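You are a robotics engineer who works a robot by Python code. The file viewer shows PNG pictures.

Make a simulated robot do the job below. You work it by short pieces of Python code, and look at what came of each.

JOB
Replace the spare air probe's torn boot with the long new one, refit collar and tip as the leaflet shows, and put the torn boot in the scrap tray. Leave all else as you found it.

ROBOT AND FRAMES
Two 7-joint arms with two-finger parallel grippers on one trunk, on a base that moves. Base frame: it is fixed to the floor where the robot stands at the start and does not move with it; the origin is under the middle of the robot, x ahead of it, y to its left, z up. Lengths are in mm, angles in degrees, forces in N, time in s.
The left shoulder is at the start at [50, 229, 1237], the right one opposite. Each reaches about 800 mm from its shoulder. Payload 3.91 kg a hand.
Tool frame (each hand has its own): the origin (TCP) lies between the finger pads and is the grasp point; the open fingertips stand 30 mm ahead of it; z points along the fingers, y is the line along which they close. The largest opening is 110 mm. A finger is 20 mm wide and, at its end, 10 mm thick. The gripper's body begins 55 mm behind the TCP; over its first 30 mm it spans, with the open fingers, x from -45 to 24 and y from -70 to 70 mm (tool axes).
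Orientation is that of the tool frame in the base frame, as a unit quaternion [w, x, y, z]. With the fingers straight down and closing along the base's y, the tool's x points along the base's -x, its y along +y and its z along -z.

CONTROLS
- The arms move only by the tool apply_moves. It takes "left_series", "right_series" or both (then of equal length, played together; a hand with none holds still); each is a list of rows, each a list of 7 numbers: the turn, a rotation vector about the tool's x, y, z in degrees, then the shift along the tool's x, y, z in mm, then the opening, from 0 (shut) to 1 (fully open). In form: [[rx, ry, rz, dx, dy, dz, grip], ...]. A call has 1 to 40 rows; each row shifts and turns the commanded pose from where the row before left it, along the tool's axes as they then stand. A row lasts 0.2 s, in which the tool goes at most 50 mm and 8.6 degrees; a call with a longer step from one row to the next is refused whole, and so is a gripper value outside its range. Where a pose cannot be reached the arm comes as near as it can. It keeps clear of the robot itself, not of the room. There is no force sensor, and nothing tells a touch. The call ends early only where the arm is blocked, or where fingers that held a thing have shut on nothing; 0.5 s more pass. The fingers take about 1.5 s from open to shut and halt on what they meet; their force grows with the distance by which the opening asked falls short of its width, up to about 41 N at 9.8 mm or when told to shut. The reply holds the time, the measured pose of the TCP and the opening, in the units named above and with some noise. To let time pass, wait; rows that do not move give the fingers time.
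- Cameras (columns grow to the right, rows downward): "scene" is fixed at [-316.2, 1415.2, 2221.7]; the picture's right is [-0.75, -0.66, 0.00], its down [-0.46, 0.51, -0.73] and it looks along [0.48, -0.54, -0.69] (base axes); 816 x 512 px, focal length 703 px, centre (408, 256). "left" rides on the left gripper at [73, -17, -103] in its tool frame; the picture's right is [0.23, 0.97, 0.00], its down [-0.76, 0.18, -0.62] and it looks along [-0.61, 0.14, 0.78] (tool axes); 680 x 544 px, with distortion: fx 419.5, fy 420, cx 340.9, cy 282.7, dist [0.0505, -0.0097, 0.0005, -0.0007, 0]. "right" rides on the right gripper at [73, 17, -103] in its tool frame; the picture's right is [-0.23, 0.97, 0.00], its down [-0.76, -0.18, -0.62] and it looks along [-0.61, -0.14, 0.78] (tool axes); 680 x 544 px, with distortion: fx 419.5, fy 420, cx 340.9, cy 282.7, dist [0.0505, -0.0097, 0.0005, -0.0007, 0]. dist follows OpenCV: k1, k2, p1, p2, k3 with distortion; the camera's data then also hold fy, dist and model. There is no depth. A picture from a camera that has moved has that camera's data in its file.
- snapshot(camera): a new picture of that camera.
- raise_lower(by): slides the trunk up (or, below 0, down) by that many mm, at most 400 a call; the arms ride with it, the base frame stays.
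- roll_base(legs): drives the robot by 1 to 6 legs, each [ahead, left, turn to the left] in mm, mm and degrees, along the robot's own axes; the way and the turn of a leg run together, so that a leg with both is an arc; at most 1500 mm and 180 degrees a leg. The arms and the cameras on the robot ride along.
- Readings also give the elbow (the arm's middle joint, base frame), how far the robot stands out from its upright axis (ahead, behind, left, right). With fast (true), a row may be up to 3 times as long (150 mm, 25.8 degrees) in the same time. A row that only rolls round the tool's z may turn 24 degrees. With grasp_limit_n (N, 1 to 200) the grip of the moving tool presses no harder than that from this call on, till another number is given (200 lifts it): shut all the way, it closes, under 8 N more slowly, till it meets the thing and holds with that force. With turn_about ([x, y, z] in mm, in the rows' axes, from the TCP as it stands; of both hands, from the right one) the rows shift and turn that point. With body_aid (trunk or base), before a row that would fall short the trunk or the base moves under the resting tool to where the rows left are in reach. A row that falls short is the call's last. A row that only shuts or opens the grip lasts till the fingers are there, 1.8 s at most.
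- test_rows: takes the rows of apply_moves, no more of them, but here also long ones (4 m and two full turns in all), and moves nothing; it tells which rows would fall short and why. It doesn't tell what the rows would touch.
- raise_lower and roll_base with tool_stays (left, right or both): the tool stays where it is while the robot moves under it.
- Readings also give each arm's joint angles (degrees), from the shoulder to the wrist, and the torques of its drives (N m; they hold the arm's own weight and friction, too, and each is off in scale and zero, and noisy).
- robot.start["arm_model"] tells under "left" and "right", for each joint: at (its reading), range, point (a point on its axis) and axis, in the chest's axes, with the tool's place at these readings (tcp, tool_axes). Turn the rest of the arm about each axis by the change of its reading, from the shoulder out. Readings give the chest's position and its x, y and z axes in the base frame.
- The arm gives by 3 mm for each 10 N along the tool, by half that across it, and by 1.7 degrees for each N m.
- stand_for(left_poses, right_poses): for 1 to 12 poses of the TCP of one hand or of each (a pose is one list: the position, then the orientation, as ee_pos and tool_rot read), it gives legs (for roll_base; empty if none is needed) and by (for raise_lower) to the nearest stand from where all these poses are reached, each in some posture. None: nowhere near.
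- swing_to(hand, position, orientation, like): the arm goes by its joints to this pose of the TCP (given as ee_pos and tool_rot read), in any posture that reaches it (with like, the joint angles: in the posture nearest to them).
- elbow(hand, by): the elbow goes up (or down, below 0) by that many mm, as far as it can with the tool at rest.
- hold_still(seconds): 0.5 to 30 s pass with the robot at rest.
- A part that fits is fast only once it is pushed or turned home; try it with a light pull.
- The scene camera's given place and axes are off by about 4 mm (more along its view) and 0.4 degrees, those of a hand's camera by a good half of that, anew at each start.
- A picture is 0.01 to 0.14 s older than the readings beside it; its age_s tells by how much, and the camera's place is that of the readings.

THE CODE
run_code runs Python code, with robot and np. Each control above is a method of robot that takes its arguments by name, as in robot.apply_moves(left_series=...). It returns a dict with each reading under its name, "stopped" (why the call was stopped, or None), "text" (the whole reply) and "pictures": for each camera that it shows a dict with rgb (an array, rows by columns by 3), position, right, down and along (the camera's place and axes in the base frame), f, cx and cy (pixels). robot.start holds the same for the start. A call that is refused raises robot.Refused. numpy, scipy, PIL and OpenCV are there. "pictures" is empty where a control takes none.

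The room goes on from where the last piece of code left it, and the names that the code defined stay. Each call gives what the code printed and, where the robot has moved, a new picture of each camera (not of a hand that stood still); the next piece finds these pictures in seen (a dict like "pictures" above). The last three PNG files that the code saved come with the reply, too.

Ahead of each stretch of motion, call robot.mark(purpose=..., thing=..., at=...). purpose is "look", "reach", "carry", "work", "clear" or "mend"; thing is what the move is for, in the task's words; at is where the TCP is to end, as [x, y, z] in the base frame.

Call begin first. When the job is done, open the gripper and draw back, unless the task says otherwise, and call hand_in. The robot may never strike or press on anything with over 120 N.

Request:
begin()

```text
The code runs in /workdir/runs/start0.
time_s: 0.0
left_ee_pos: [57.3, 589.0, 1169.2]
left_tool_rot: [0.001, 0.0, 1.0, -0.001]
left_gripper_width: 110.1
left_joint angles: [117.0, 27.9, 70.1, 110.6, 65.6, 87.5, 37.9]
left_joint torques: [5.93, -4.48, -6.32, -1.63, 0.01, 0.06, -0.04]
left_elbow: [281.2, 391.0, 1364.0]
right_ee_pos: [347.9, 54.6, 1215.1]
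right_tool_rot: [0.0, 0.0, 1.0, 0.0]
right_gripper_width: 110.1
right_joint angles: [105.8, 4.9, -75.6, 94.3, -72.6, 103.9, -86.4]
right_joint torques: [11.16, 0.91, 5.67, -2.38, -0.01, -0.03, 0.04]
right_elbow: [346.0, -233.7, 1323.3]
trunk travel left (down, up): [-457.0, 46.0]
robot x, y, heading: [1.6, 0.7, 0.1]
stands out: [411.0, 295.0, 659.0, 295.0]
chest position: [-0.1, 0.7, 1237.6]
chest axes: [[1.0, 0.0, 0.0], [0.0, 1.0, 0.0], [0.0, 0.0, 1.0]]
at 0 s; pictures: scene, right, left
```

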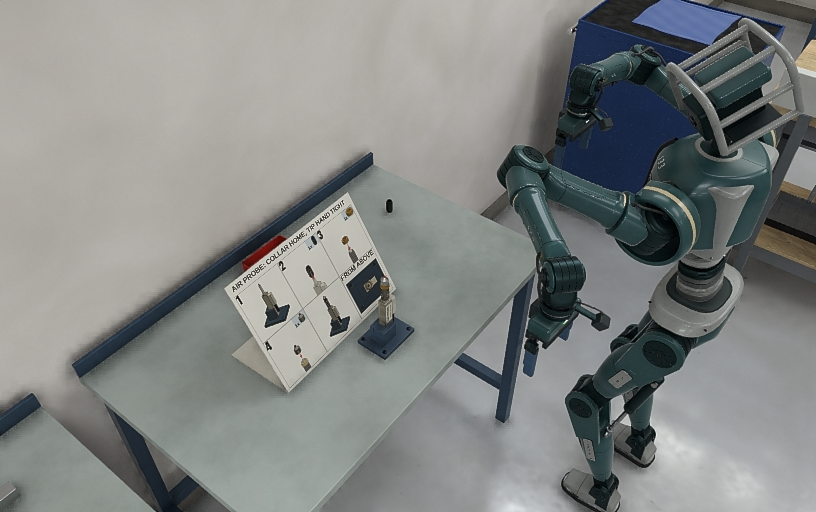

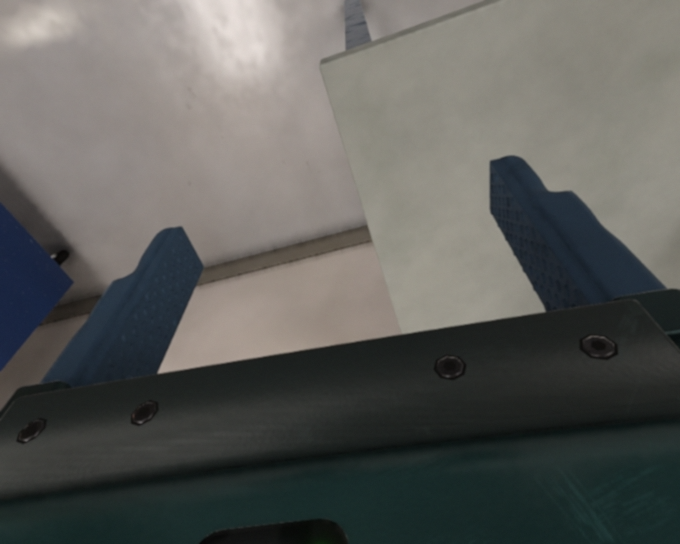

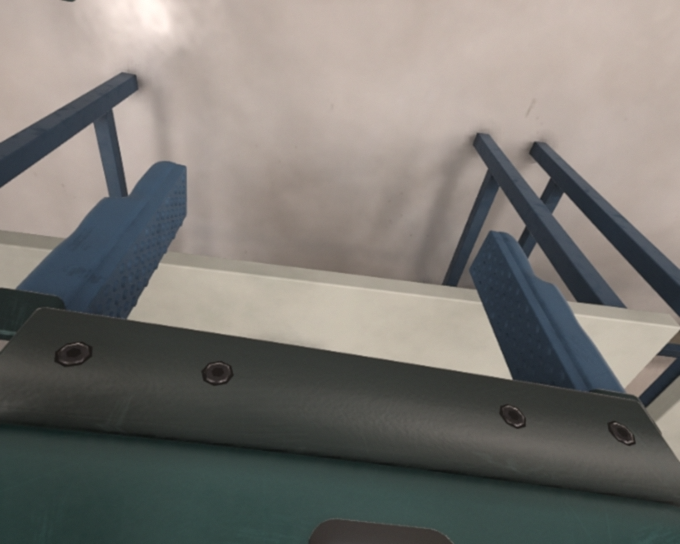

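```python
from PIL import Image
import cv2
s=robot.start
print(s.keys())
print(s['arm_model'])
p=s['pictures']['scene']
print({k:v for k,v in p.items() if k!='rgb'})
im=Image.fromarray(p['rgb'])
im.crop((210,170,440,400)).resize((1380,1380),Image.LANCZOS).save('a.png')
im.crop((340,260,430,370)).resize((900,1100),Image.LANCZOS).save('b.png')
```

```text
dict_keys(['stopped', 'text', 'time_s', 'left_ee_pos', 'left_tool_rot', 'left_gripper_width', 'left_joint angles', 'left_joint torques', 'left_elbow', 'right_ee_pos', 'right_tool_rot', 'right_gripper_width', 'right_joint angles', 'right_joint torques', 'right_elbow', 'trunk travel left (down, up)', 'robot x, y, heading', 'stands out', 'chest position', 'chest axes', 'pictures', 'arm_model'])
{'left': {'at': [116.98, 27.92, 70.06, 110.55, 65.65, 87.53, 37.88], 'range': [[-66.0, 170.0], [-23.0, 147.0], [-147.0, 147.0], [2.0, 144.0], [-164.0, 164.0], [-115.0, 115.0], [-172.0, 172.0]], 'point': [[50.0, 164.6, 0.0], [50.0, 229.0, 0.0], [123.2, 272.5, 37.3], [283.2, 390.7, 126.4], [218.4, 464.2, 130.5], [57.5, 589.4, 121.7], [57.5, 589.4, 66.7]], 'axis': [[0.0, -1.0, 0.0], [-0.4537, 0.0, 0.8911], [-0.7874, -0.4682, -0.4009], [-0.2842, -0.3014, 0.9102], [0.7886, -0.6135, 0.0431], [-0.614, -0.7893, -0.0001], [-0.0001, 0.0, 1.0]], 'slides': [False, False, False, False, False, False, False], 'tcp': [57.5, 589.4, -68.3], 'tool_axes': [[-1.0, 0.0001, -0.0001], [0.0001, 1.0, 0.0], [0.0001, 0.0, -1.0]]}, 'right': {'at': [105.83, 4.9, -75.57, 94.34, -72.56, 103.93, -86.39], 'range': [[-66.0, 170.0], [-23.0, 147.0], [-147.0, 147.0], [2.0, 144.0], [-164.0, 164.0], [-115.0, 115.0], [-172.0, 172.0]], 'point': [[50.0, -164.6, 0.0], [50.0, -229.0, 0.0], [139.1, -236.9, 25.3], [347.4, -236.2, 89.5], [360.7, -143.4, 118.4], [348.2, 54.2, 167.6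], [348.2, 54.2, 112.6]], 'axis': [[0.0, -1.0, 0.0], [0.2727, 0.0, -0.9621], [0.9586, -0.0854, 0.2717], [-0.2846, -0.2483, 0.9259], [-0.061, 0.9686, 0.241], [-0.998, -0.0629, 0.0], [0.0, 0.0002, -1.0]], 'slides': [False, False, False, False, False, False, False], 'tcp': [348.2, 54.2, -22.4], 'tool_axes': [[-1.0, 0.0, 0.0], [0.0, 1.0, 0.0002], [0.0, 0.0002, -1.0]]}}
{'position': array([-316.2, 1415.2, 2221.7]), 'right': array([-0.7478, -0.664 ,  0.    ]), 'down': array([-0.4571,  0.5148, -0.7253]), 'along': array([ 0.4816, -0.5423, -0.6885]), 'f': 703.4, 'cx': 408.0, 'cy': 256.0, 'age_s': 0.027}
at 0 s; pictures: a.png, b.png
```

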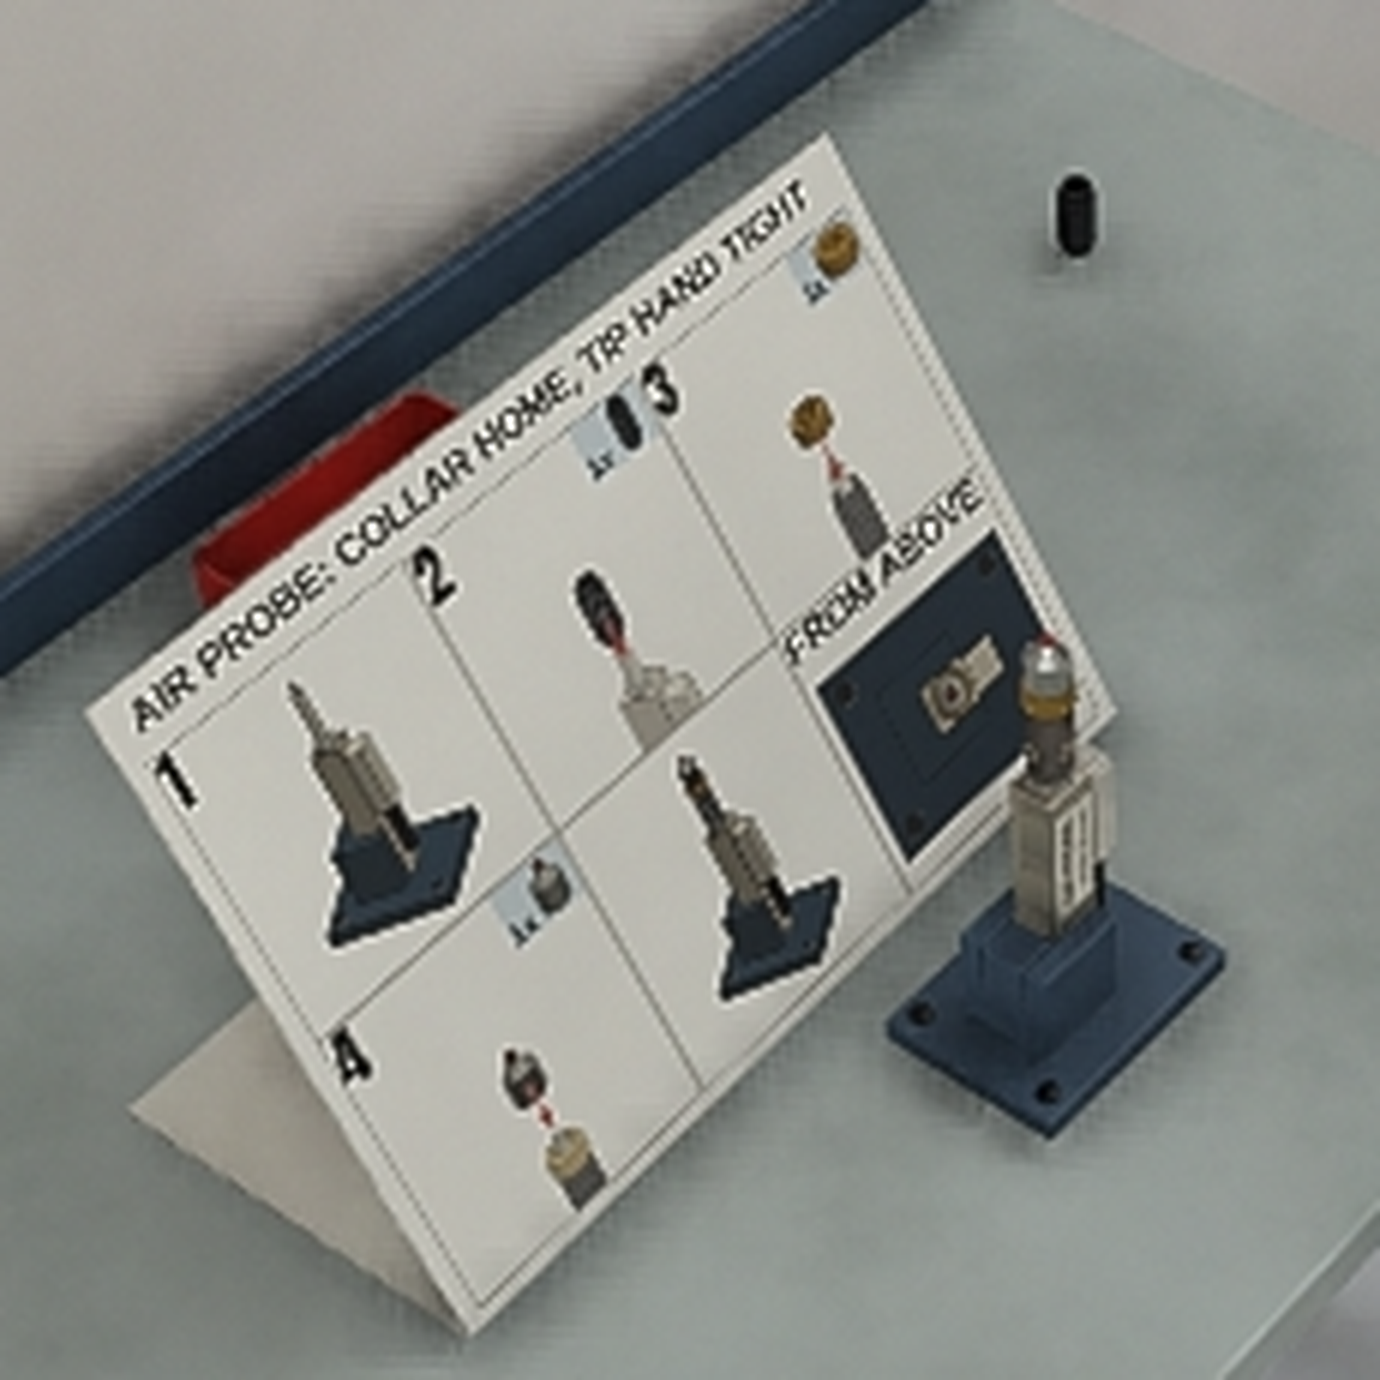

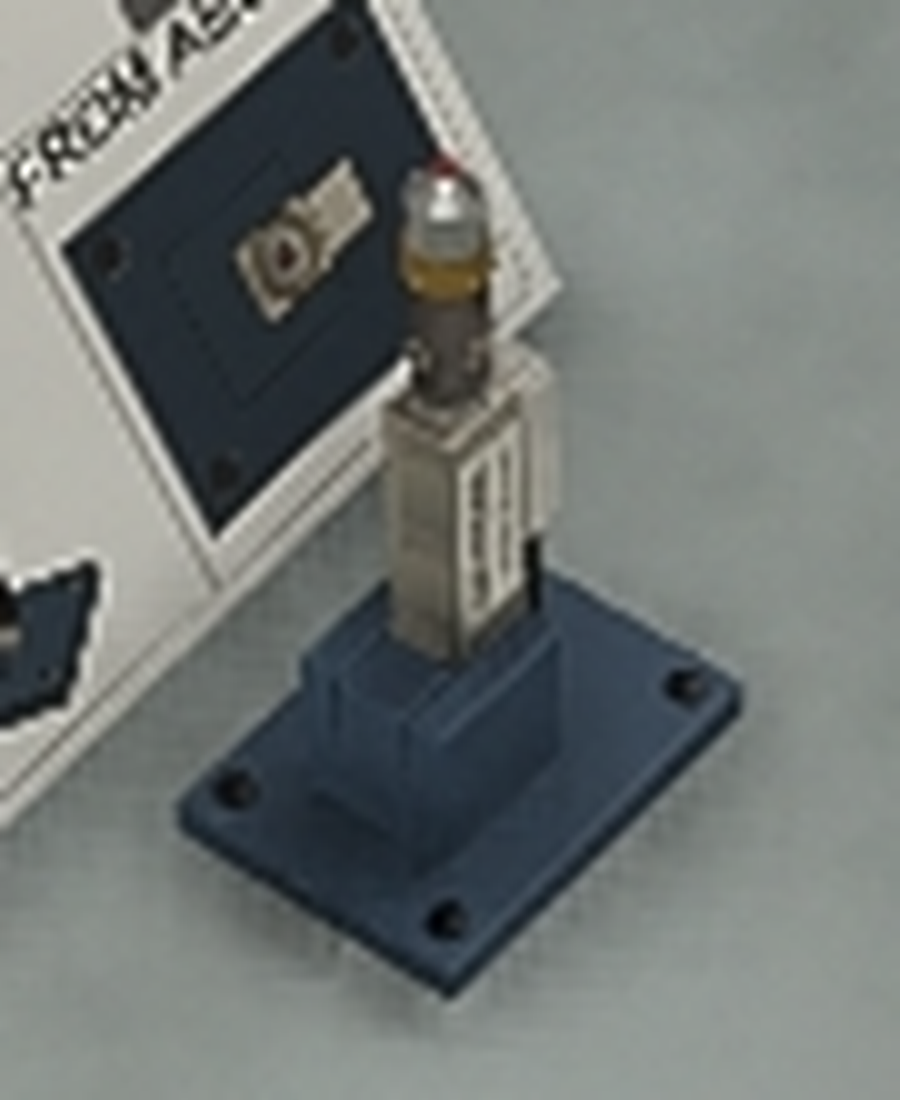

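```python
from scipy.spatial.transform import Rotation as Rot
def ray(p,u,v):
    if 'dist' in p and p['dist'] is not None:
        K=np.array([[p['f'],0,p['cx']],[0,p.get('fy',p['f']),p['cy']],[0,0,1]])
        x,y=cv2.undistortPoints(np.array([[[u,v]]],float),K,np.array(p['dist'],float))[0,0]
    else:
        x=(u-p['cx'])/p['f']; y=(v-p['cy'])/p['f']
    d=np.array(p['right'])*x+np.array(p['down'])*y+np.array(p['along'])
    return np.array(p['position'],float),d/np.linalg.norm(d)
def onz(p,u,v,z):
    o,d=ray(p,u,v); return o+d*(z-o[2])/d[2]
def proj(p,X):
    X=np.atleast_2d(np.array(X,float))-np.array(p['position'])
    c=np.stack([X@np.array(p['right']),X@np.array(p['down']),X@np.array(p['along'])],1)
    K=np.array([[p['f'],0,p['cx']],[0,p.get('fy',p['f']),p['cy']],[0,0,1]])
    D=np.array(p['dist'],float) if p.get('dist') is not None else np.zeros(5)
    return cv2.projectPoints(c,np.zeros(3),np.zeros(3),K,D)[0][:,0].squeeze()
def tri(rs):
    A=np.zeros((3,3));b=np.zeros(3)
    for o,d in rs:
        M=np.eye(3)-np.outer(d,d);A+=M;b+=M@o
    X=np.linalg.solve(A,b)
    return X,[round(float(np.linalg.norm(np.cross(X-o,d))),2) for o,d in rs]
def crop(p,box,k,name):
    a=p['rgb'] if isinstance(p,dict) else p
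    Image.fromarray(np.clip(a,0,255).astype(np.uint8)).crop(box).resize((int((box[2]-box[0])*k),int((box[3]-box[1])*k)),Image.BICUBIC).save(name)
def avg(cam,n=8):
    ps=[robot.snapshot(camera=cam)['pictures'][cam] for i in range(n)]
    q=dict(ps[0]); q['rgb']=np.mean([x['rgb'].astype(float) for x in ps],0)
    for k in ('position','right','down','along'): q[k]=np.mean([x[k] for x in ps],0)
    return q
np.set_printoptions(precision=2,suppress=True)
S0=avg('scene')
R0=s['pictures']['right'];L0=s['pictures']['left']
print({k:v for k,v in R0.items() if k!='rgb'})
print('leg',onz(S0,503,421,0))
for z in (750,800,850,900):
    print(z,'corner R',onz(R0,321,63,z),'far corner',onz(S0,373,166,z),'edge',onz(S0,536,268,z),onz(S0,318,511,z),'L',onz(L0,677,323,z),onz(L0,300,280,z))
crop(S0,(440,200,600,440),5,'a.png')
crop(S0,(340,260,430,370),10,'b.png')
```

```text
{'position': array([ 274.2,   70. , 1317.2]), 'right': array([0.23, 0.97, 0.  ]), 'down': array([ 0.76, -0.18,  0.62]), 'along': array([ 0.61, -0.14, -0.78]), 'f': 419.5, 'cx': 340.9, 'cy': 282.7, 'fy': 420.0, 'dist': array([ 0.05, -0.01,  0.  , -0.  ,  0.  ]), 'model': 'radial', 'age_s': 0.03}
leg [391.16  92.43   0.  ]
750 corner R [378.18  21.56 750.  ] far corner [1110.04   -5.68  750.  ] edge [392.95  41.2  750.  ] [320.42 996.46 750.  ] L [ 344.39 1234.03  750.  ] [398.04 602.27 750.  ]
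800 corner R [369.02  25.83 800.  ] far corner [1061.58   42.59  800.  ] edge [368.86  87.88 800.  ] [ 298.79 1010.68  800.  ] L [ 309.87 1170.55  800.  ] [358.38 599.34 800.  ]
850 corner R [359.85  30.1  850.  ] far corner [1013.12   90.86  850.  ] edge [344.77 134.56 850.  ] [ 277.17 1024.91  850.  ] L [ 275.35 1107.07  850.  ] [318.71 596.41 850.  ]
900 corner R [350.68  34.37 900.  ] far corner [964.67 139.14 900.  ] edge [320.67 181.24 900.  ] [ 255.54 1039.14  900.  ] L [ 240.83 1043.59  900.  ] [279.05 593.48 900.  ]
at 0 s; pictures: a.png, b.png
```

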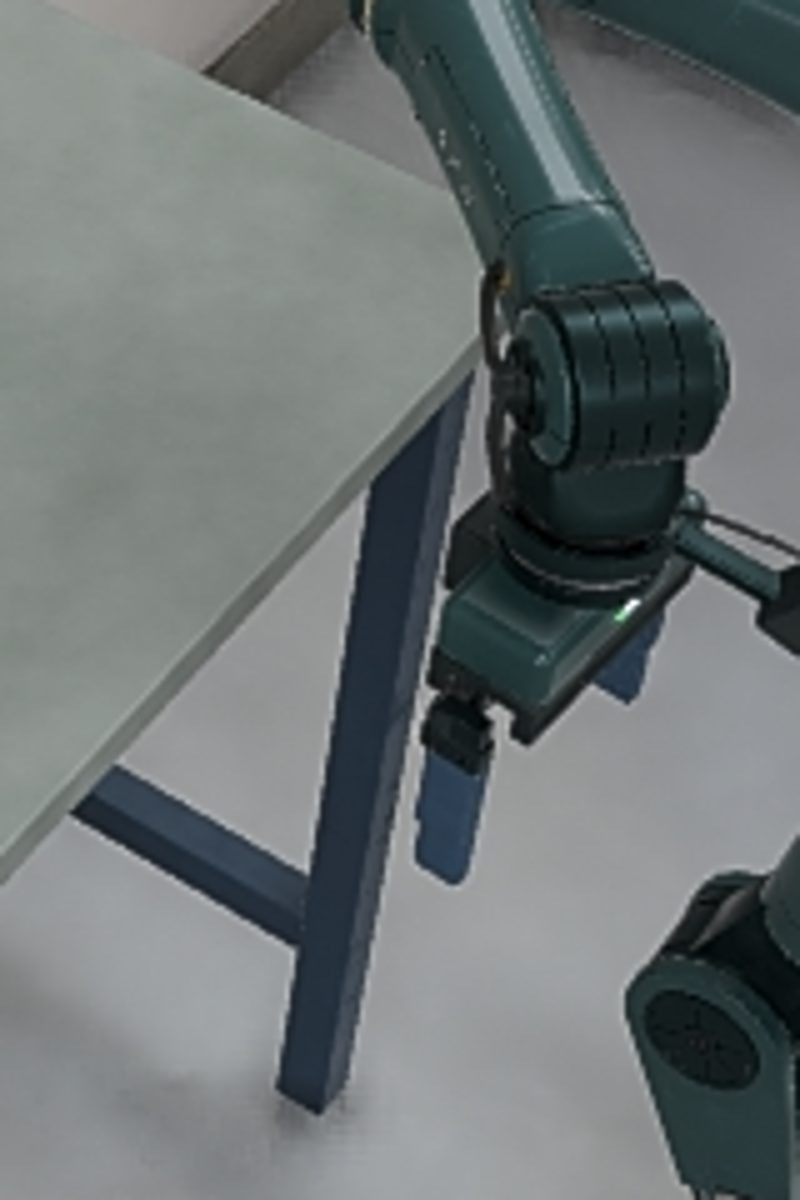

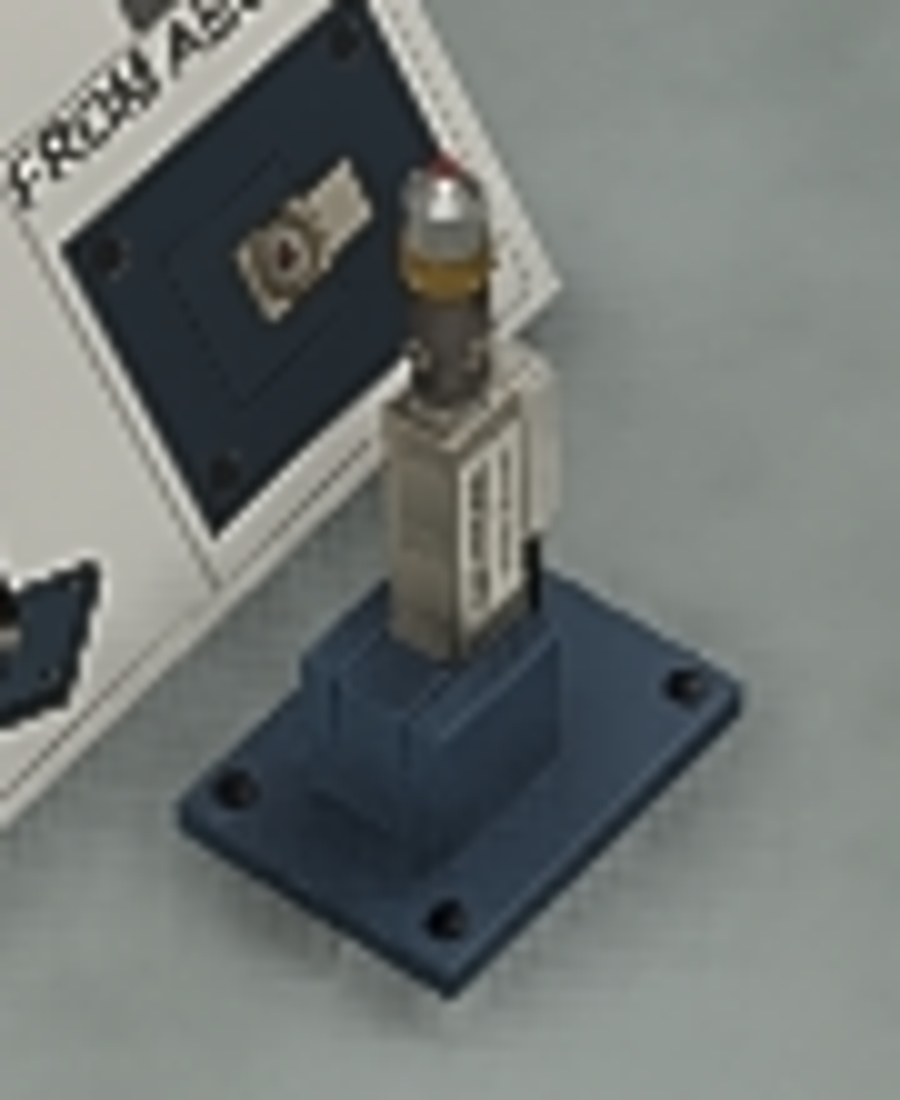

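```python
zt=840
for n,(u,v) in dict(pl1=(358,342.3),pl2=(384.8,359.7),pl3=(414.3,330.7),boot=(389.3,211),lf1=(288.5,392.5),lf2=(396,289),lf3=(231.5,355),tabFL=(80,378),tabFR=(373,166)).items():
    print(n,onz(S0,u,v,zt))
for z in (1000,1020,1040,1060,1080,1100):
    print(z,'tip',onz(S0,384.3,276,z),'leaf top',onz(S0,224,288,z),onz(S0,347.5,192,z))
for z in (860,880,900):
    print(z,'tray',onz(S0,242,263,z),onz(S0,279,235,z))
crop(S0,(220,170,420,300),7,'a.png')
# rectified leaflet
src=np.float32([[224,288],[347.5,192],[396,289],[288.5,392.5]])
H=cv2.getPerspectiveTransform(src,np.float32([[0,0],[1400,0],[1400,1000],[0,1000]]))
Image.fromarray(cv2.warpPerspective(S0['rgb'].astype(np.uint8),H,(1400,1000),flags=cv2.INTER_CUBIC)).save('b.png')
```

```text
pl1 [534.47 647.58 840.  ]
pl2 [446.15 643.07 840.  ]
pl3 [453.34 524.34 840.  ]
boot [825.84 215.37 840.  ]
lf1 [550.13 866.03 840.  ]
lf2 [588.16 446.   840.  ]
lf3 [740.99 885.24 840.  ]
tabFL [ 958.13 1171.91  840.  ]
tabFR [1022.82   81.21  840.  ]
1000 tip [ 534.53  544.67 1000.  ] leaf top [ 795.31  830.7  1000.  ] [ 836.81  371.07 1000.  ]
1020 tip [ 520.61  558.92 1020.  ] leaf top [ 777.11  840.27 1020.  ] [ 817.94  388.16 1020.  ]
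1040 tip [ 506.68  573.17 1040.  ] leaf top [ 758.91  849.84 1040.  ] [ 799.06  405.25 1040.  ]
1060 tip [ 492.75  587.42 1060.  ] leaf top [ 740.72  859.41 1060.  ] [ 780.19  422.35 1060.  ]
1080 tip [ 478.83  601.67 1080.  ] leaf top [ 722.52  868.97 1080.  ] [ 761.31  439.44 1080.  ]
1100 tip [ 464.9   615.93 1100.  ] leaf top [ 704.33  878.54 1100.  ] [ 742.44  456.53 1100.  ]
860 tray [962.93 670.51 860.  ] [975.14 525.1  860.  ]
880 tray [944.14 681.45 880.  ] [956.17 538.18 880.  ]
900 tray [925.35 692.39 900.  ] [937.21 551.25 900.  ]
at 0 s; pictures: a.png, b.png
```

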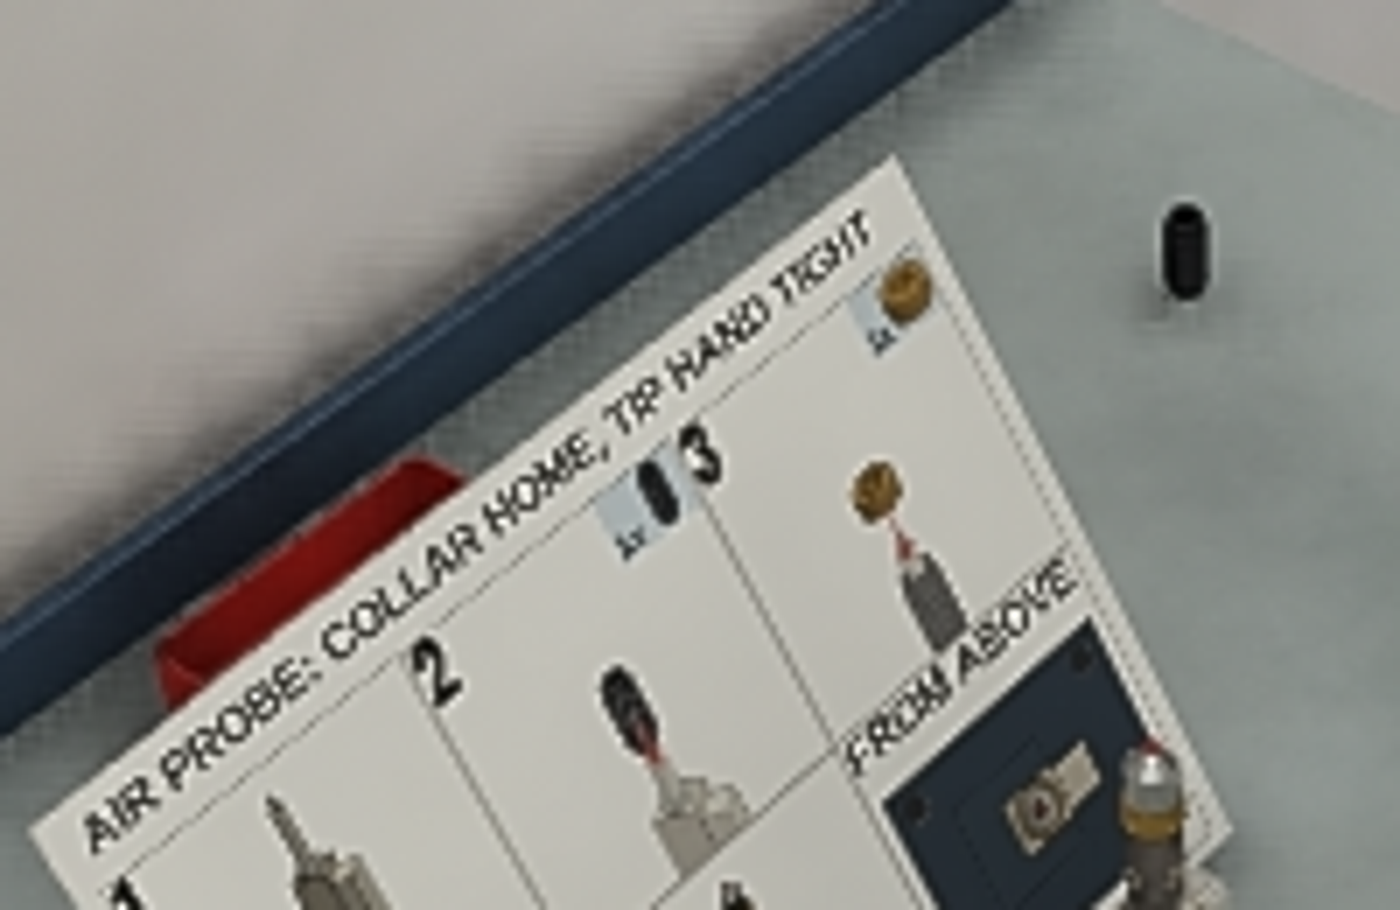

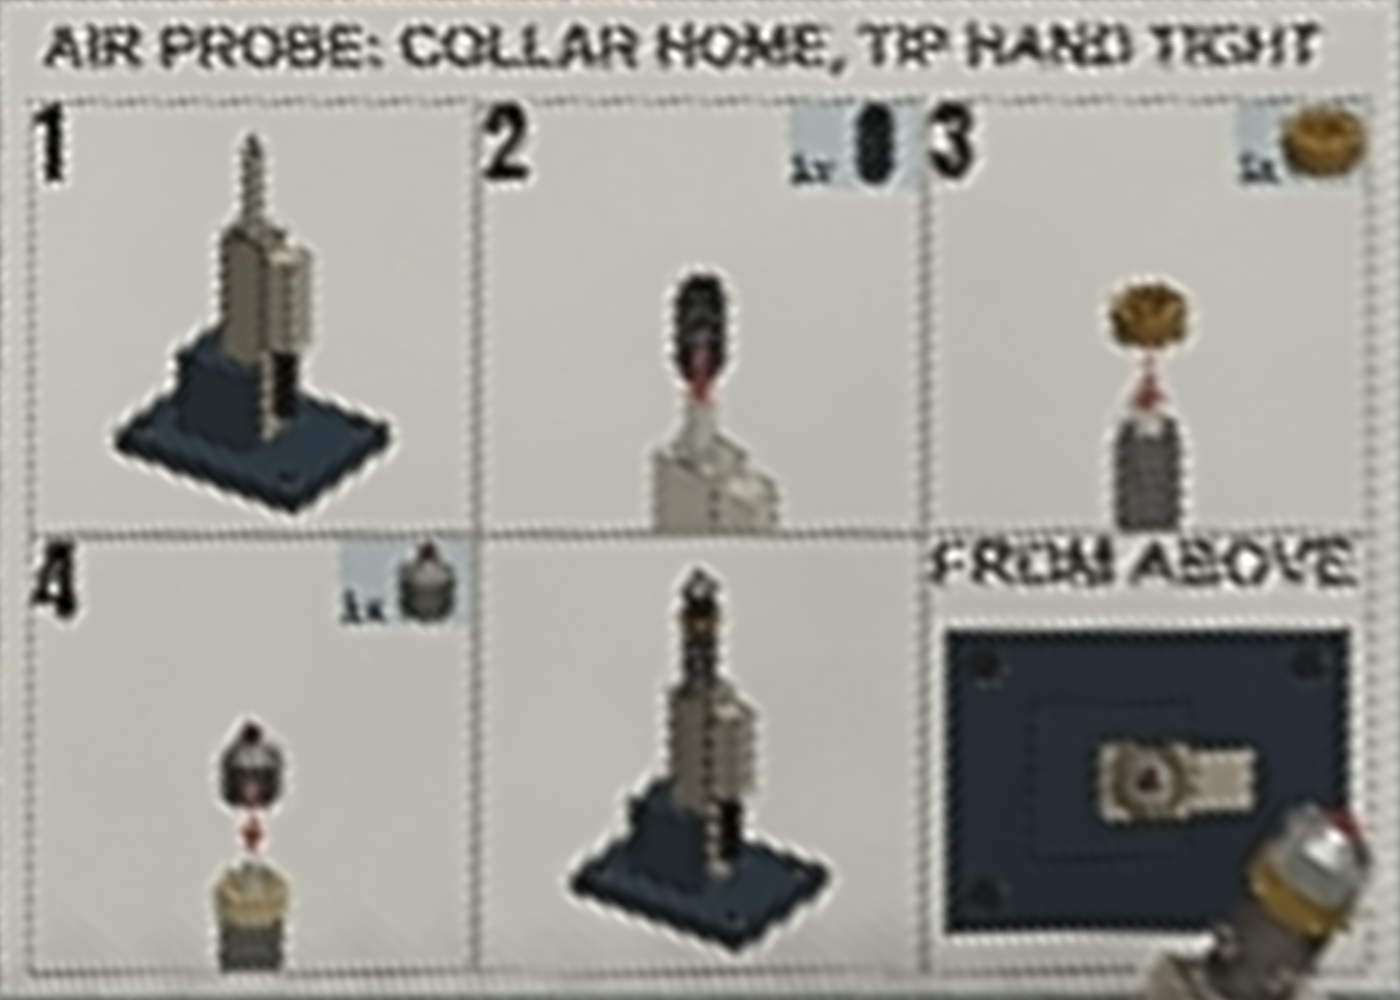

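```python
def q2R(q): return Rot.from_quat([q[1],q[2],q[3],q[0]]).as_matrix()
def R2q(R):
    x,y,z,w=Rot.from_matrix(R).as_quat(); return [float(w),float(x),float(y),float(z)]
def Rz(a): return Rot.from_euler('z',a,degrees=True).as_matrix()
D0=np.diag([-1.,1,-1])
def down(yaw,tilt=0):  # yaw: direction in which the camera looks; tilt: fingers lean that way
    return Rz(yaw)@Rot.from_euler('y',-tilt,degrees=True).as_matrix()@D0
def pose(p,R): return [float(x) for x in p]+R2q(R)
for name,kw in dict(
  tray=dict(right_poses=[pose((890,590,905),down(0))]),
  trayboot=dict(right_poses=[pose((890,590,905),down(0)),pose((826,215,890),down(0))]),
  probe=dict(right_poses=[pose((494,586,1040),down(60))],left_poses=[pose((494,586,1065),down(0))]),
  all=dict(right_poses=[pose((890,590,905),down(0)),pose((826,215,890),down(0)),pose((494,586,1040),down(60))],left_poses=[pose((494,586,1065),down(0))])).items():
    try:
        r=robot.stand_for(**kw); print(name,r['text'])
    except Exception as e: print(name,'ERR',e)
im=S0['rgb'].astype(np.uint8).copy()
im=cv2.resize(im[150:512,520:816],None,fx=3.5,fy=3.5,interpolation=cv2.INTER_CUBIC)
for z,r,c in ((0,295,(255,0,0)),(840,150,(255,255,0)),(840,200,(0,255,0))):
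    P=proj(S0,[[r*np.cos(a),r*np.sin(a),z] for a in np.linspace(0,6.283,60)])
    cv2.polylines(im,[np.int32((P-[520,150])*3.5)],True,c,1)
Image.fromarray(im).save('a.png')
```

```text
tray legs: [[150.0, 300.0, 0.0], [0.0, 0.0, 90.0]]
by: -100.0
trayboot legs: [[150.0, 300.0, 0.0], [0.0, 0.0, 90.0]]
by: -100.0
probe legs: [[75.0, 450.0, 0.0], [0.0, 0.0, 15.0]]
by: 0.0
all legs: None
by: None
at 0 s; pictures: scene, a.png
```

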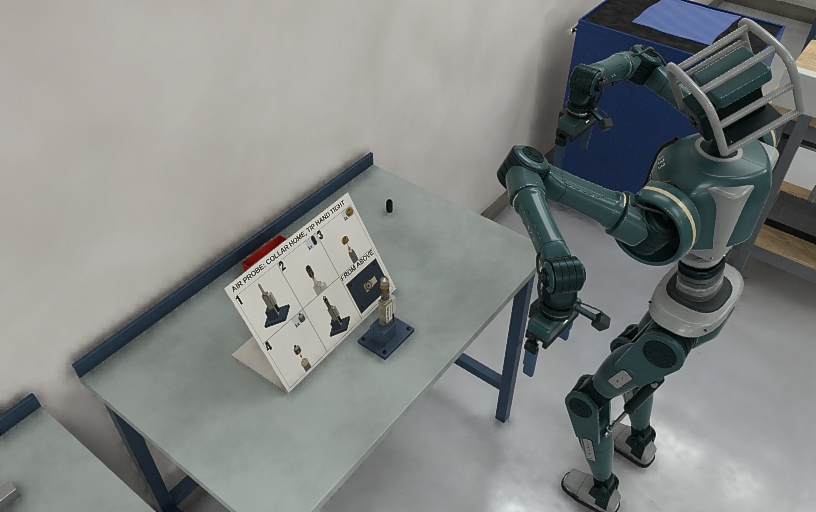

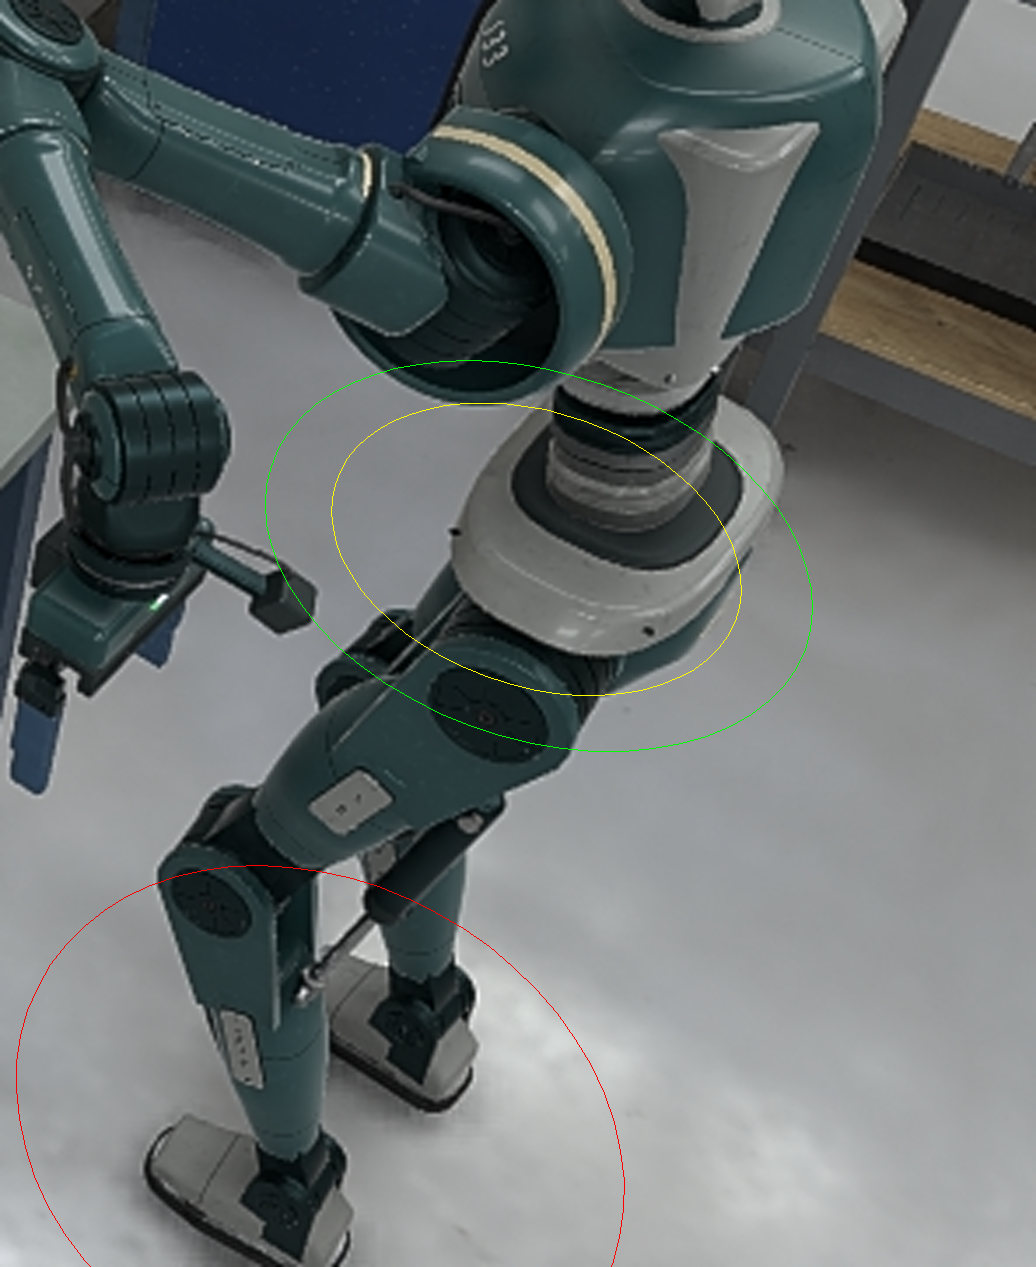

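```python
from scipy.optimize import least_squares
AM=s['arm_model']
def rod(a,t):
    K=np.array([[0,-a[2],a[1]],[a[2],0,-a[0]],[-a[1],a[0],0]]);return np.eye(3)+np.sin(t)*K+(1-np.cos(t))*K@K
for h in AM:
    m=AM[h]; m['P']=np.array(m['point']);A=np.array(m['axis']);m['A']=A/np.linalg.norm(A,axis=1)[:,None];m['rg']=np.array(m['range'])
def fk(h,q):
    m=AM[h];R=np.eye(3);t=np.zeros(3);pts=[]
    for i in range(7):
        pts.append(R@m['P'][i]+t)
        Ri=rod(m['A'][i],np.radians(q[i]-m['at'][i]));ti=m['P'][i]-Ri@m['P'][i]
        t=R@ti+t;R=R@Ri
    return R@np.array(m['tcp'])+t,R@np.array(m['tool_axes']).T,np.array(pts)
def ik(h,stand,p,R,q0=None,w=0.01,mar=3):
    bx,by,hd,cz=stand;C=Rz(hd);c=np.array([bx,by,cz])
    pl=C.T@(np.array(p)-c);Rl=C.T@R;m=AM[h]
    lo,hi=m['rg'][:,0]+mar,m['rg'][:,1]-mar
    q0=np.clip(np.array(m['at'] if q0 is None else q0,float),lo+.1,hi-.1)
    def f(q):
        a,B,_=fk(h,q);return np.r_[a-pl,300*Rot.from_matrix(B@Rl.T).as_rotvec(),w*(q-q0)]
    r=least_squares(f,q0,bounds=(lo,hi),max_nfev=60)
    pts=fk(h,r.x)[2]@C.T+c
    return r.x,float(np.linalg.norm(r.fun[:6])),pts
m=AM['right']
for e in (2,10,20,30,60,90,120,144):
    q=list(m['at']);q[3]=e;pts=fk('right',q)[2];print(e,np.linalg.norm(pts[5]-pts[1]))
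for stand in [(130,560,45,1237),(130,500,55,1237),(140,480,50,1200),(75,450,15,1237),(140,520,45,1283)]:
    print(stand)
    for n,h,p,R in [('tip','left',(494,586,1065),down(0)),('tipup','left',(494,586,1120),down(0)),('collar','right',(494,586,1050),down(120)),('collarup','right',(494,586,1110),down(120)),('tray','right',(890,580,905),down(20,10)),('boot','right',(826,215,890),down(0)),('set','right',(520,330,872),down(60))]:
        q,e,pts=ik(h,stand,p,R);print('  ',n,q.round(0),round(e,1),pts[3].round(0))
```

```text
2 610.6766798001037
10 611.2321845977148
20 607.7411218154925
30 599.6260365152052
60 548.3278260376674
90 459.6777881359647
120 339.72937028282894
144 226.69993861631343
(130, 560, 45, 1237)
   tip [138. -20. 144. 141.  76.  78.  43.] 486.6 [ 220.  839. 1444.]
   tipup [152. -20. 144. 141.  66.  79.  54.] 486.6 [ 180.  799. 1489.]
   collar [  71.   58.  -67.  141.  -90.  106. -169.] 46.8 [ 628.  377. 1185.]
   collarup [  74.   58.  -55.  141.  -77.  112. -169.] 32.6 [ 630.  375. 1201.]
   tray [  74.   55.  -92.   51.  -92.   63. -157.] 0.0 [ 631.  395. 1182.]
   boot [ 114.   95. -144.   61.  -78.   62. -169.] 20.3 [ 541.  209. 1216.]
   set [  55.  116. -115.  133. -125.   40. -165.] 0.0 [ 456.  158. 1300.]
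(130, 500, 55, 1237)
   tip [137. -20. 144. 141.  77.  79.  33.] 495.5 [ 170.  791. 1444.]
   tipup [151. -20. 144. 141.  66.  79.  44.] 495.5 [ 139.  746. 1488.]
   collar [  77.   67.  -75.  141.  -90.   98. -169.] 25.4 [ 652.  363. 1212.]
   collarup [  66.   64.  -47.  141.  -79.  112. -169.] 11.0 [ 650.  367. 1190.]
   tray [  73.   64.  -93.   57.  -91.   62. -151.] 0.0 [ 652.  375. 1191.]
   boot [ 102.  106. -130.   63.  -80.   64. -169.] 0.0 [ 557.  183. 1210.]
   set [  53.  118. -120.  137. -136.   38. -148.] 0.0 [ 514.  158. 1308.]
(140, 480, 50, 1200)
   tip [148. -20. 144. 141.  71.  76.  45.] 455.4 [ 180.  736. 1441.]
   tipup [160. -20. 144. 141.  62.  78.  54.] 456.0 [ 145.  694. 1472.]
   collar [  66.   53.  -54.  137.  -88.  112. -169.] 8.9 [ 650.  361. 1131.]
   collarup [  82.   54.  -57.  134.  -75.  112. -169.] 2.3 [ 658.  364. 1183.]
   tray [  79.   55.  -93.   55.  -94.   68. -148.] 0.0 [ 656.  358. 1162.]
   boot [  84.  101. -109.   72.  -80.   66. -161.] 0.0 [ 559.  143. 1198.]
   set [  87.  124. -129.  141. -122.   64. -167.] 15.0 [ 446.   77. 1196.]
(75, 450, 15, 1237)
   tip [ 96. -20. 144.  11.  44. 102. 169.] 175.0 [ 374.  669. 1250.]
   tipup [103. -20. 144.  12.  44. 108. 169.] 172.1 [ 370.  668. 1288.]
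   collar [ 119.    4. -123.  113.  -90.   52. -169.] 118.7 [ 451.  311. 1378.]
   collarup [ 102.   11.  -93.  111.  -90.   86. -169.] 131.1 [ 484.  283. 1302.]
   tray [  78.   -7.  -96.    8.  -90.   56. -169.] 134.2 [ 456.  373. 1171.]
   boot [  75.   26.  -90.   20.  -90.   71. -169.] 48.3 [ 482.  199. 1164.]
   set [  78.   52. -109.  108. -107.   66. -164.] 0.0 [ 437.   70. 1189.]
(140, 520, 45, 1283)
   tip [129. -20. 144. 141.  86.  77.  35.] 455.8 [ 251.  821. 1454.]
   tipup [141. -20. 144. 141.  75.  76.  45.] 455.3 [ 220.  790. 1503.]
   collar [ 128.   44. -144.  140.  -92.   54. -169.] 12.3 [ 619.  385. 1414.]
   collarup [  72.   55.  -65.  141.  -90.  105. -169.] 22.0 [ 641.  353. 1230.]
   tray [  70.   46.  -92.   43.  -92.   59. -156.] 0.0 [ 637.  398. 1202.]
   boot [ -11.   77.  -10.   56.  -90.   65. -169.] 1.3 [ 554.  184. 1206.]
   set [  56.  101. -121.  130. -139.   41. -145.] 0.0 [ 524.  146. 1300.]
at 0 s; pictures: none, as the robot has not moved
```

```python
def ik(h,stand,p,R,ez=None,q0=None):
    bx,by,hd,cz=stand;C=Rz(hd);c=np.array([bx,by,cz])
    pl=C.T@(np.array(p)-c);Rl=C.T@R;m=AM[h]
    lo,hi=m['rg'][:,0]+2.,m['rg'][:,1]-2.;lo[6]=-720;hi[6]=720;lo[3]=8
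    sg=1 if h=='left' else -1
    best=None
    for j7 in (0,120,-120):
        qq=np.array([85,40,sg*90,80,sg*88,85,j7],float) if q0 is None else np.clip(np.array(q0,float),lo+.1,hi-.1)
        def f(q):
            a,B,pts=fk(h,q);return np.r_[a-pl,300*Rot.from_matrix(B@Rl.T).as_rotvec(),(0.003*(q-qq) if ez is None else [0.01*(pts[3][2]+cz-ez)])]
        r=least_squares(f,qq,bounds=(lo,hi),max_nfev=60)
        if best is None or r.cost<best.cost: best=r
        if np.linalg.norm(r.fun[:6])<0.3: break
    q=best.x.copy();q[6]=(q[6]+180)%360-180
    return q,float(np.linalg.norm(best.fun[:6])),fk(h,q)[2]@C.T+c
for stand in [(125,440,60,1237),(130,450,55,1237),(130,430,60,1237)]:
    print(stand)
    for n,h,p,R,ez in [('tip','left',(494,586,1065),down(0),1280),('tipup','left',(494,586,1130),down(0),1280),('park','left',(330,760,1130),down(0),1280),('collar','right',(494,586,1050),down(180),1280),('collarup','right',(494,586,1110),down(180),1280),('wait','right',(650,400,1130),down(130),1280),('tray','right',(885,570,905),down(180),1300),('boot','right',(826,215,890),down(180),1250),('set','right',(530,430,872),down(180),1250)]:
        q,e,pts=ik(h,stand,p,R,ez);print('  ',n,q.round(0),round(e,1),pts[3].round(0))
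o,d=ray(S0,659,355);print('hip',o+d*(0-o[0])/d[0])
print('wall',onz(R0,370,243,0),onz(R0,200,286,0),onz(S0,490,221,0))
print(proj(S0,[[-356,785,1170],[-356,785,0],[125,440,0]]))
```

```text
(125, 440, 60, 1237)
   tip [139. -21. 145. 142.  79.  78.  27.] 489.4 [ 141.  725. 1448.]
   tipup [154. -21. 145. 142.  68.  79.  39.] 489.5 [ 111.  673. 1493.]
   park [104. -21. 145.   8.  49. 113. 139.] 211.0 [ 183.  798. 1290.]
   collar [ 113.   69. -114.  137.  -86.   82.  126.] 0.0 [ 654.  335. 1280.]
   collarup [111.  69. -98. 135. -77.  93. 126.] 0.0 [ 654.  332. 1280.]
   wait [ 74. 117. -62. 126. -76.  97. 121.] 0.0 [ 536.  125. 1280.]
   tray [  91.   51. -145.   38.  -42.   61.   34.] 0.1 [ 652.  431. 1226.]
   boot [  70.  104. -113.   69.  -67.   54.   16.] 0.0 [ 583.  166. 1250.]
   set [  28.   96.  -79.  137. -129.   54.  115.] 0.0 [ 616.  212. 1250.]
(130, 450, 55, 1237)
   tip [140. -21. 145. 142.  79.  77.  33.] 466.4 [ 169.  730. 1451.]
   tipup [154. -21. 145. 142.  68.  77.  44.] 466.6 [ 136.  682. 1493.]
   park [103. -21. 145.   8.  47. 113. 143.] 216.9 [ 219.  802. 1288.]
   collar [ 108.   62. -109.  135.  -86.   82.  126.] 0.0 [ 653.  334. 1280.]
   collarup [106.  63. -93. 134. -77.  93. 126.] 0.0 [ 653.  331. 1280.]
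   wait [ 69. 110. -57. 125. -76.  97. 122.] 0.0 [ 542.  122. 1280.]
   tray [  89.   44. -142.   34.  -43.   63.   33.] 0.1 [ 648.  431. 1217.]
   boot [  58.   99. -100.   69.  -67.   54.   17.] 0.0 [ 584.  160. 1250.]
   set [ -22.   92.  -26.  136. -127.   58.  113.] 0.0 [ 611.  196. 1233.]
(130, 430, 60, 1237)
   tip [139. -21. 145. 142.  79.  78.  27.] 481.4 [ 145.  714. 1449.]
   tipup [154. -21. 145. 142.  68.  78.  39.] 481.5 [ 116.  663. 1493.]
   park [104. -21. 145.   8.  48. 113. 139.] 204.2 [ 188.  788. 1290.]
   collar [ 111.   66. -112.  136.  -86.   82.  128.] 0.0 [ 660.  339. 1280.]
   collarup [109.  67. -96. 134. -77.  93. 127.] 0.0 [ 660.  336. 1280.]
   wait [ 73. 115. -61. 126. -76.  97. 124.] 0.0 [ 547.  120. 1280.]
   tray [  90.   51. -140.   38.  -48.   62.   36.] 0.0 [ 657.  421. 1223.]
   boot [  71.  105. -112.   72.  -70.   54.   19.] 0.0 [ 586.  153. 1250.]
   set [   2.   95.  -53.  137. -129.   54.  118.] 0.0 [ 628.  214. 1247.]
hip [  0.   -70.52 559.83]
wall [1136.35  -18.82    0.  ] [1183.02 -721.75    0.  ] [1104.41 -782.36    0.  ]
[[709.21 562.82]
 [578.21 751.65]
 [506.37 537.14]]
at 0 s; pictures: none, as the robot has not moved
```

```python
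seed=[85,20,-90,70,-88,85,0]
for stand in [(130,440,55,1237),(135,440,50,1237)]:
    print(stand)
    for n,h,p,R,ez in [('tip','left',(494,586,1065),down(0),1280),('tip','left',(494,586,1065),down(-20),1330),('tipup','left',(494,586,1130),down(0),1330),('park','left',(330,760,1130),down(0),1300),('collar','right',(494,586,1050),down(180),1280),('tray','right',(885,570,905),down(180),1300),('boot','right',(826,215,890),down(180),1250),('set','right',(540,440,872),down(180),1250),('set','right',(660,310,872),down(180),1250)]:
        b=min([ik(h,stand,p,R,ez,seed[:6]+[j]) for j in (0,120,-120)],key=lambda x:x[1])
        q,e,pts=b;print('  ',n,q.round(0),round(e,1),pts[3].round(0))
```

```text
(130, 440, 55, 1237)
   tip [  94.  -21.  -90.   73.  -86.   89. -141.] 10.9 [ 239.  769. 1255.]
   tip [  94.  -21.  -90.   73.  -86.   89. -161.] 10.9 [ 239.  769. 1255.]
   tipup [ 107.  -21.  -90.   71.  -73.   88. -143.] 11.0 [ 233.  759. 1318.]
   park [ 102.   20.  -88.  107.  -77.   93. -148.] 0.0 [  65.  902. 1300.]
   collar [ 107.   61. -108.  133.  -86.   82.  126.] 0.0 [ 654.  334. 1280.]
   tray [  86.   43. -132.   30.  -50.   66.   34.] 0.0 [ 646.  425. 1206.]
   boot [ 56.  99. -98.  70. -68.  54.  19.] 0.0 [ 586.  152. 1250.]
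   set [ 100.   86. -145.  134. -124.   59.  112.] 0.0 [ 619.  201. 1227.]
   set [  76.  110. -116.  115. -104.   52.   64.] 0.0 [ 541.  108. 1250.]
(135, 440, 50, 1237)
   tip [  99.  -17.  -95.   76.  -80.   85. -137.] 0.0 [ 261.  774. 1280.]
   tip [ 110.  -19. -106.   76.  -65.   74. -161.] 0.0 [ 258.  756. 1330.]
   tipup [ 109.  -17.  -93.   74.  -70.   87. -140.] 0.0 [ 253.  766. 1330.]
   park [ 103.   27.  -88.  112.  -77.   93. -144.] 0.0 [  75.  918. 1300.]
   collar [ 104.   53. -104.  129.  -86.   82.  125.] 0.0 [ 650.  332. 1280.]
   tray [  82.   31. -137.   17.  -42.   70.   30.] 0.1 [ 629.  440. 1183.]
   boot [ 23.  94. -61.  70. -71.  56.  22.] 0.0 [ 586.  138. 1243.]
   set [ 100.   75. -145.  132. -122.   56.  116.] 0.0 [ 630.  213. 1238.]
   set [  65.  101. -106.  115. -104.   52.   67.] 0.0 [ 552.  102. 1250.]
at 0 s; pictures: none, as the robot has not moved
```

```python
for x in (720,760,800,840):
    r=robot.stand_for(right_poses=[pose((x,220,1100),down(180))],left_poses=[pose((x,680,1100),down(180))]);print(x,r['text'].replace('\n',' '))
for y in (560,600):
  r=robot.stand_for(right_poses=[pose((880,y,905),down(180)),pose((826,215,890),down(180)),pose((494,586,1040),down(180))],left_poses=[pose((494,586,1065),down(90))]);print(r['text'].replace('\n',' '))
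for stand in [(145,475,50,1237)]:
    print(stand)
    for n,h,p,R,ez in [('tip','left',(494,586,1065),down(0),1280),('tipup','left',(494,586,1130),down(-20),1330),('park','left',(330,760,1130),down(0),1300),('collar','right',(494,586,1050),down(180),1280),('tray','right',(885,570,905),down(180),1300),('boot','right',(826,215,890),down(180),1250),('set','right',(660,310,872),down(180),1250),('look','right',(700,330,1230),down(15),1330),('look','right',(760,330,1200),down(75),1330),('wait','right',(650,400,1130),down(130),1280)]:
        b=min([ik(h,stand,p,R,ez,seed[:6]+[j]) for j in (0,120,-120)],key=lambda x:x[1])
        q,e,pts=b;print('  ',n,q.round(0),round(e,1),pts[3].round(0))
```

```text
720 legs: [[150.0, 450.0, 0.0]] by: 0.0
760 legs: [[150.0, 450.0, 0.0]] by: 0.0
800 legs: None by: None
840 legs: None by: None
legs: None by: None
legs: None by: None
(145, 475, 50, 1237)
   tip [  99.  -20.  -94.   78.  -80.   85. -132.] 0.0 [ 279.  794. 1280.]
   tipup [ 109.  -20.  -91.   76.  -71.   87. -155.] 0.0 [ 270.  786. 1330.]
   park [ 102.   25.  -86.  117.  -76.   93. -137.] 0.0 [  97.  949. 1300.]
   collar [ 106.   58. -106.  137.  -86.   82.  127.] 0.0 [ 659.  338. 1280.]
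   tray [  89.   43. -133.   40.  -54.   63.   38.] 0.0 [ 659.  416. 1219.]
   boot [ 43.  97. -84.  71. -69.  54.  17.] 0.0 [ 584.  160. 1250.]
   set [  74.  108. -115.  116. -105.   52.   62.] 0.0 [ 532.  113. 1250.]
   look [  52.  117.  -32.  107.  -67.  106. -143.] 0.0 [ 510.  115. 1330.]
   look [ 41. 112. -30.  96. -72. 100. 150.] 0.0 [ 539.  135. 1330.]
   wait [ 66. 107. -53. 126. -76.  97. 122.] 0.0 [ 541.  123. 1280.]
at 0 s; pictures: scene
```

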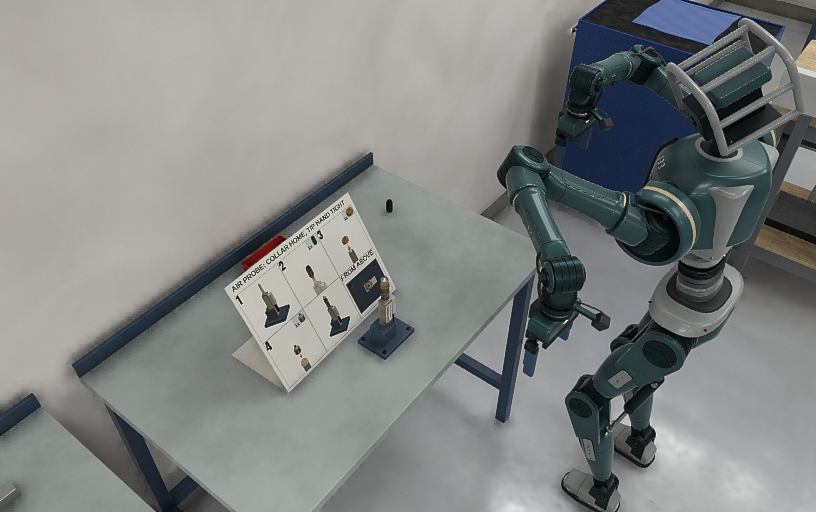

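```python
robot.mark(purpose="reach",thing="air probe",at=[498,505,1215])
r=robot.roll_base(legs=[[145,450,0]])
print(r['text'])
R1=avg('right',5);S1=avg('scene',3)
crop(R1,(0,0,680,400),2,'a.png')
```

```text
time_s: 4.6
left_ee_pos: [211.2, 1035.9, 1169.5]
left_tool_rot: [0.0, 0.006, 1.0, -0.001]
left_gripper_width: 110.1
left_joint angles: [117.0, 27.9, 70.1, 110.5, 65.6, 87.5, 37.9]
left_joint torques: [5.97, -4.64, -6.43, -1.47, 0.05, 0.06, -0.06]
left_elbow: [434.3, 836.4, 1363.2]
right_ee_pos: [494.7, 498.4, 1214.2]
right_tool_rot: [0.0, 0.005, 1.0, 0.0]
right_gripper_width: 110.1
right_joint angles: [105.8, 4.9, -75.6, 94.3, -72.6, 103.9, -86.4]
right_joint torques: [11.1, 1.18, 5.74, -2.2, -0.02, -0.11, 0.04]
right_elbow: [492.7, 205.4, 1323.1]
trunk travel left (down, up): [-457.0, 46.0]
robot x, y, heading: [144.9, 444.6, -0.7]
stands out: [411.0, 295.0, 659.0, 295.0]
chest position: [147.1, 446.4, 1237.8]
chest axes: [[0.9999, -0.0107, 0.0], [0.0107, 0.9999, 0.0003], [-0.0001, -0.0003, 1.0]]
at 5 s; pictures: scene, right, left, a.png
```

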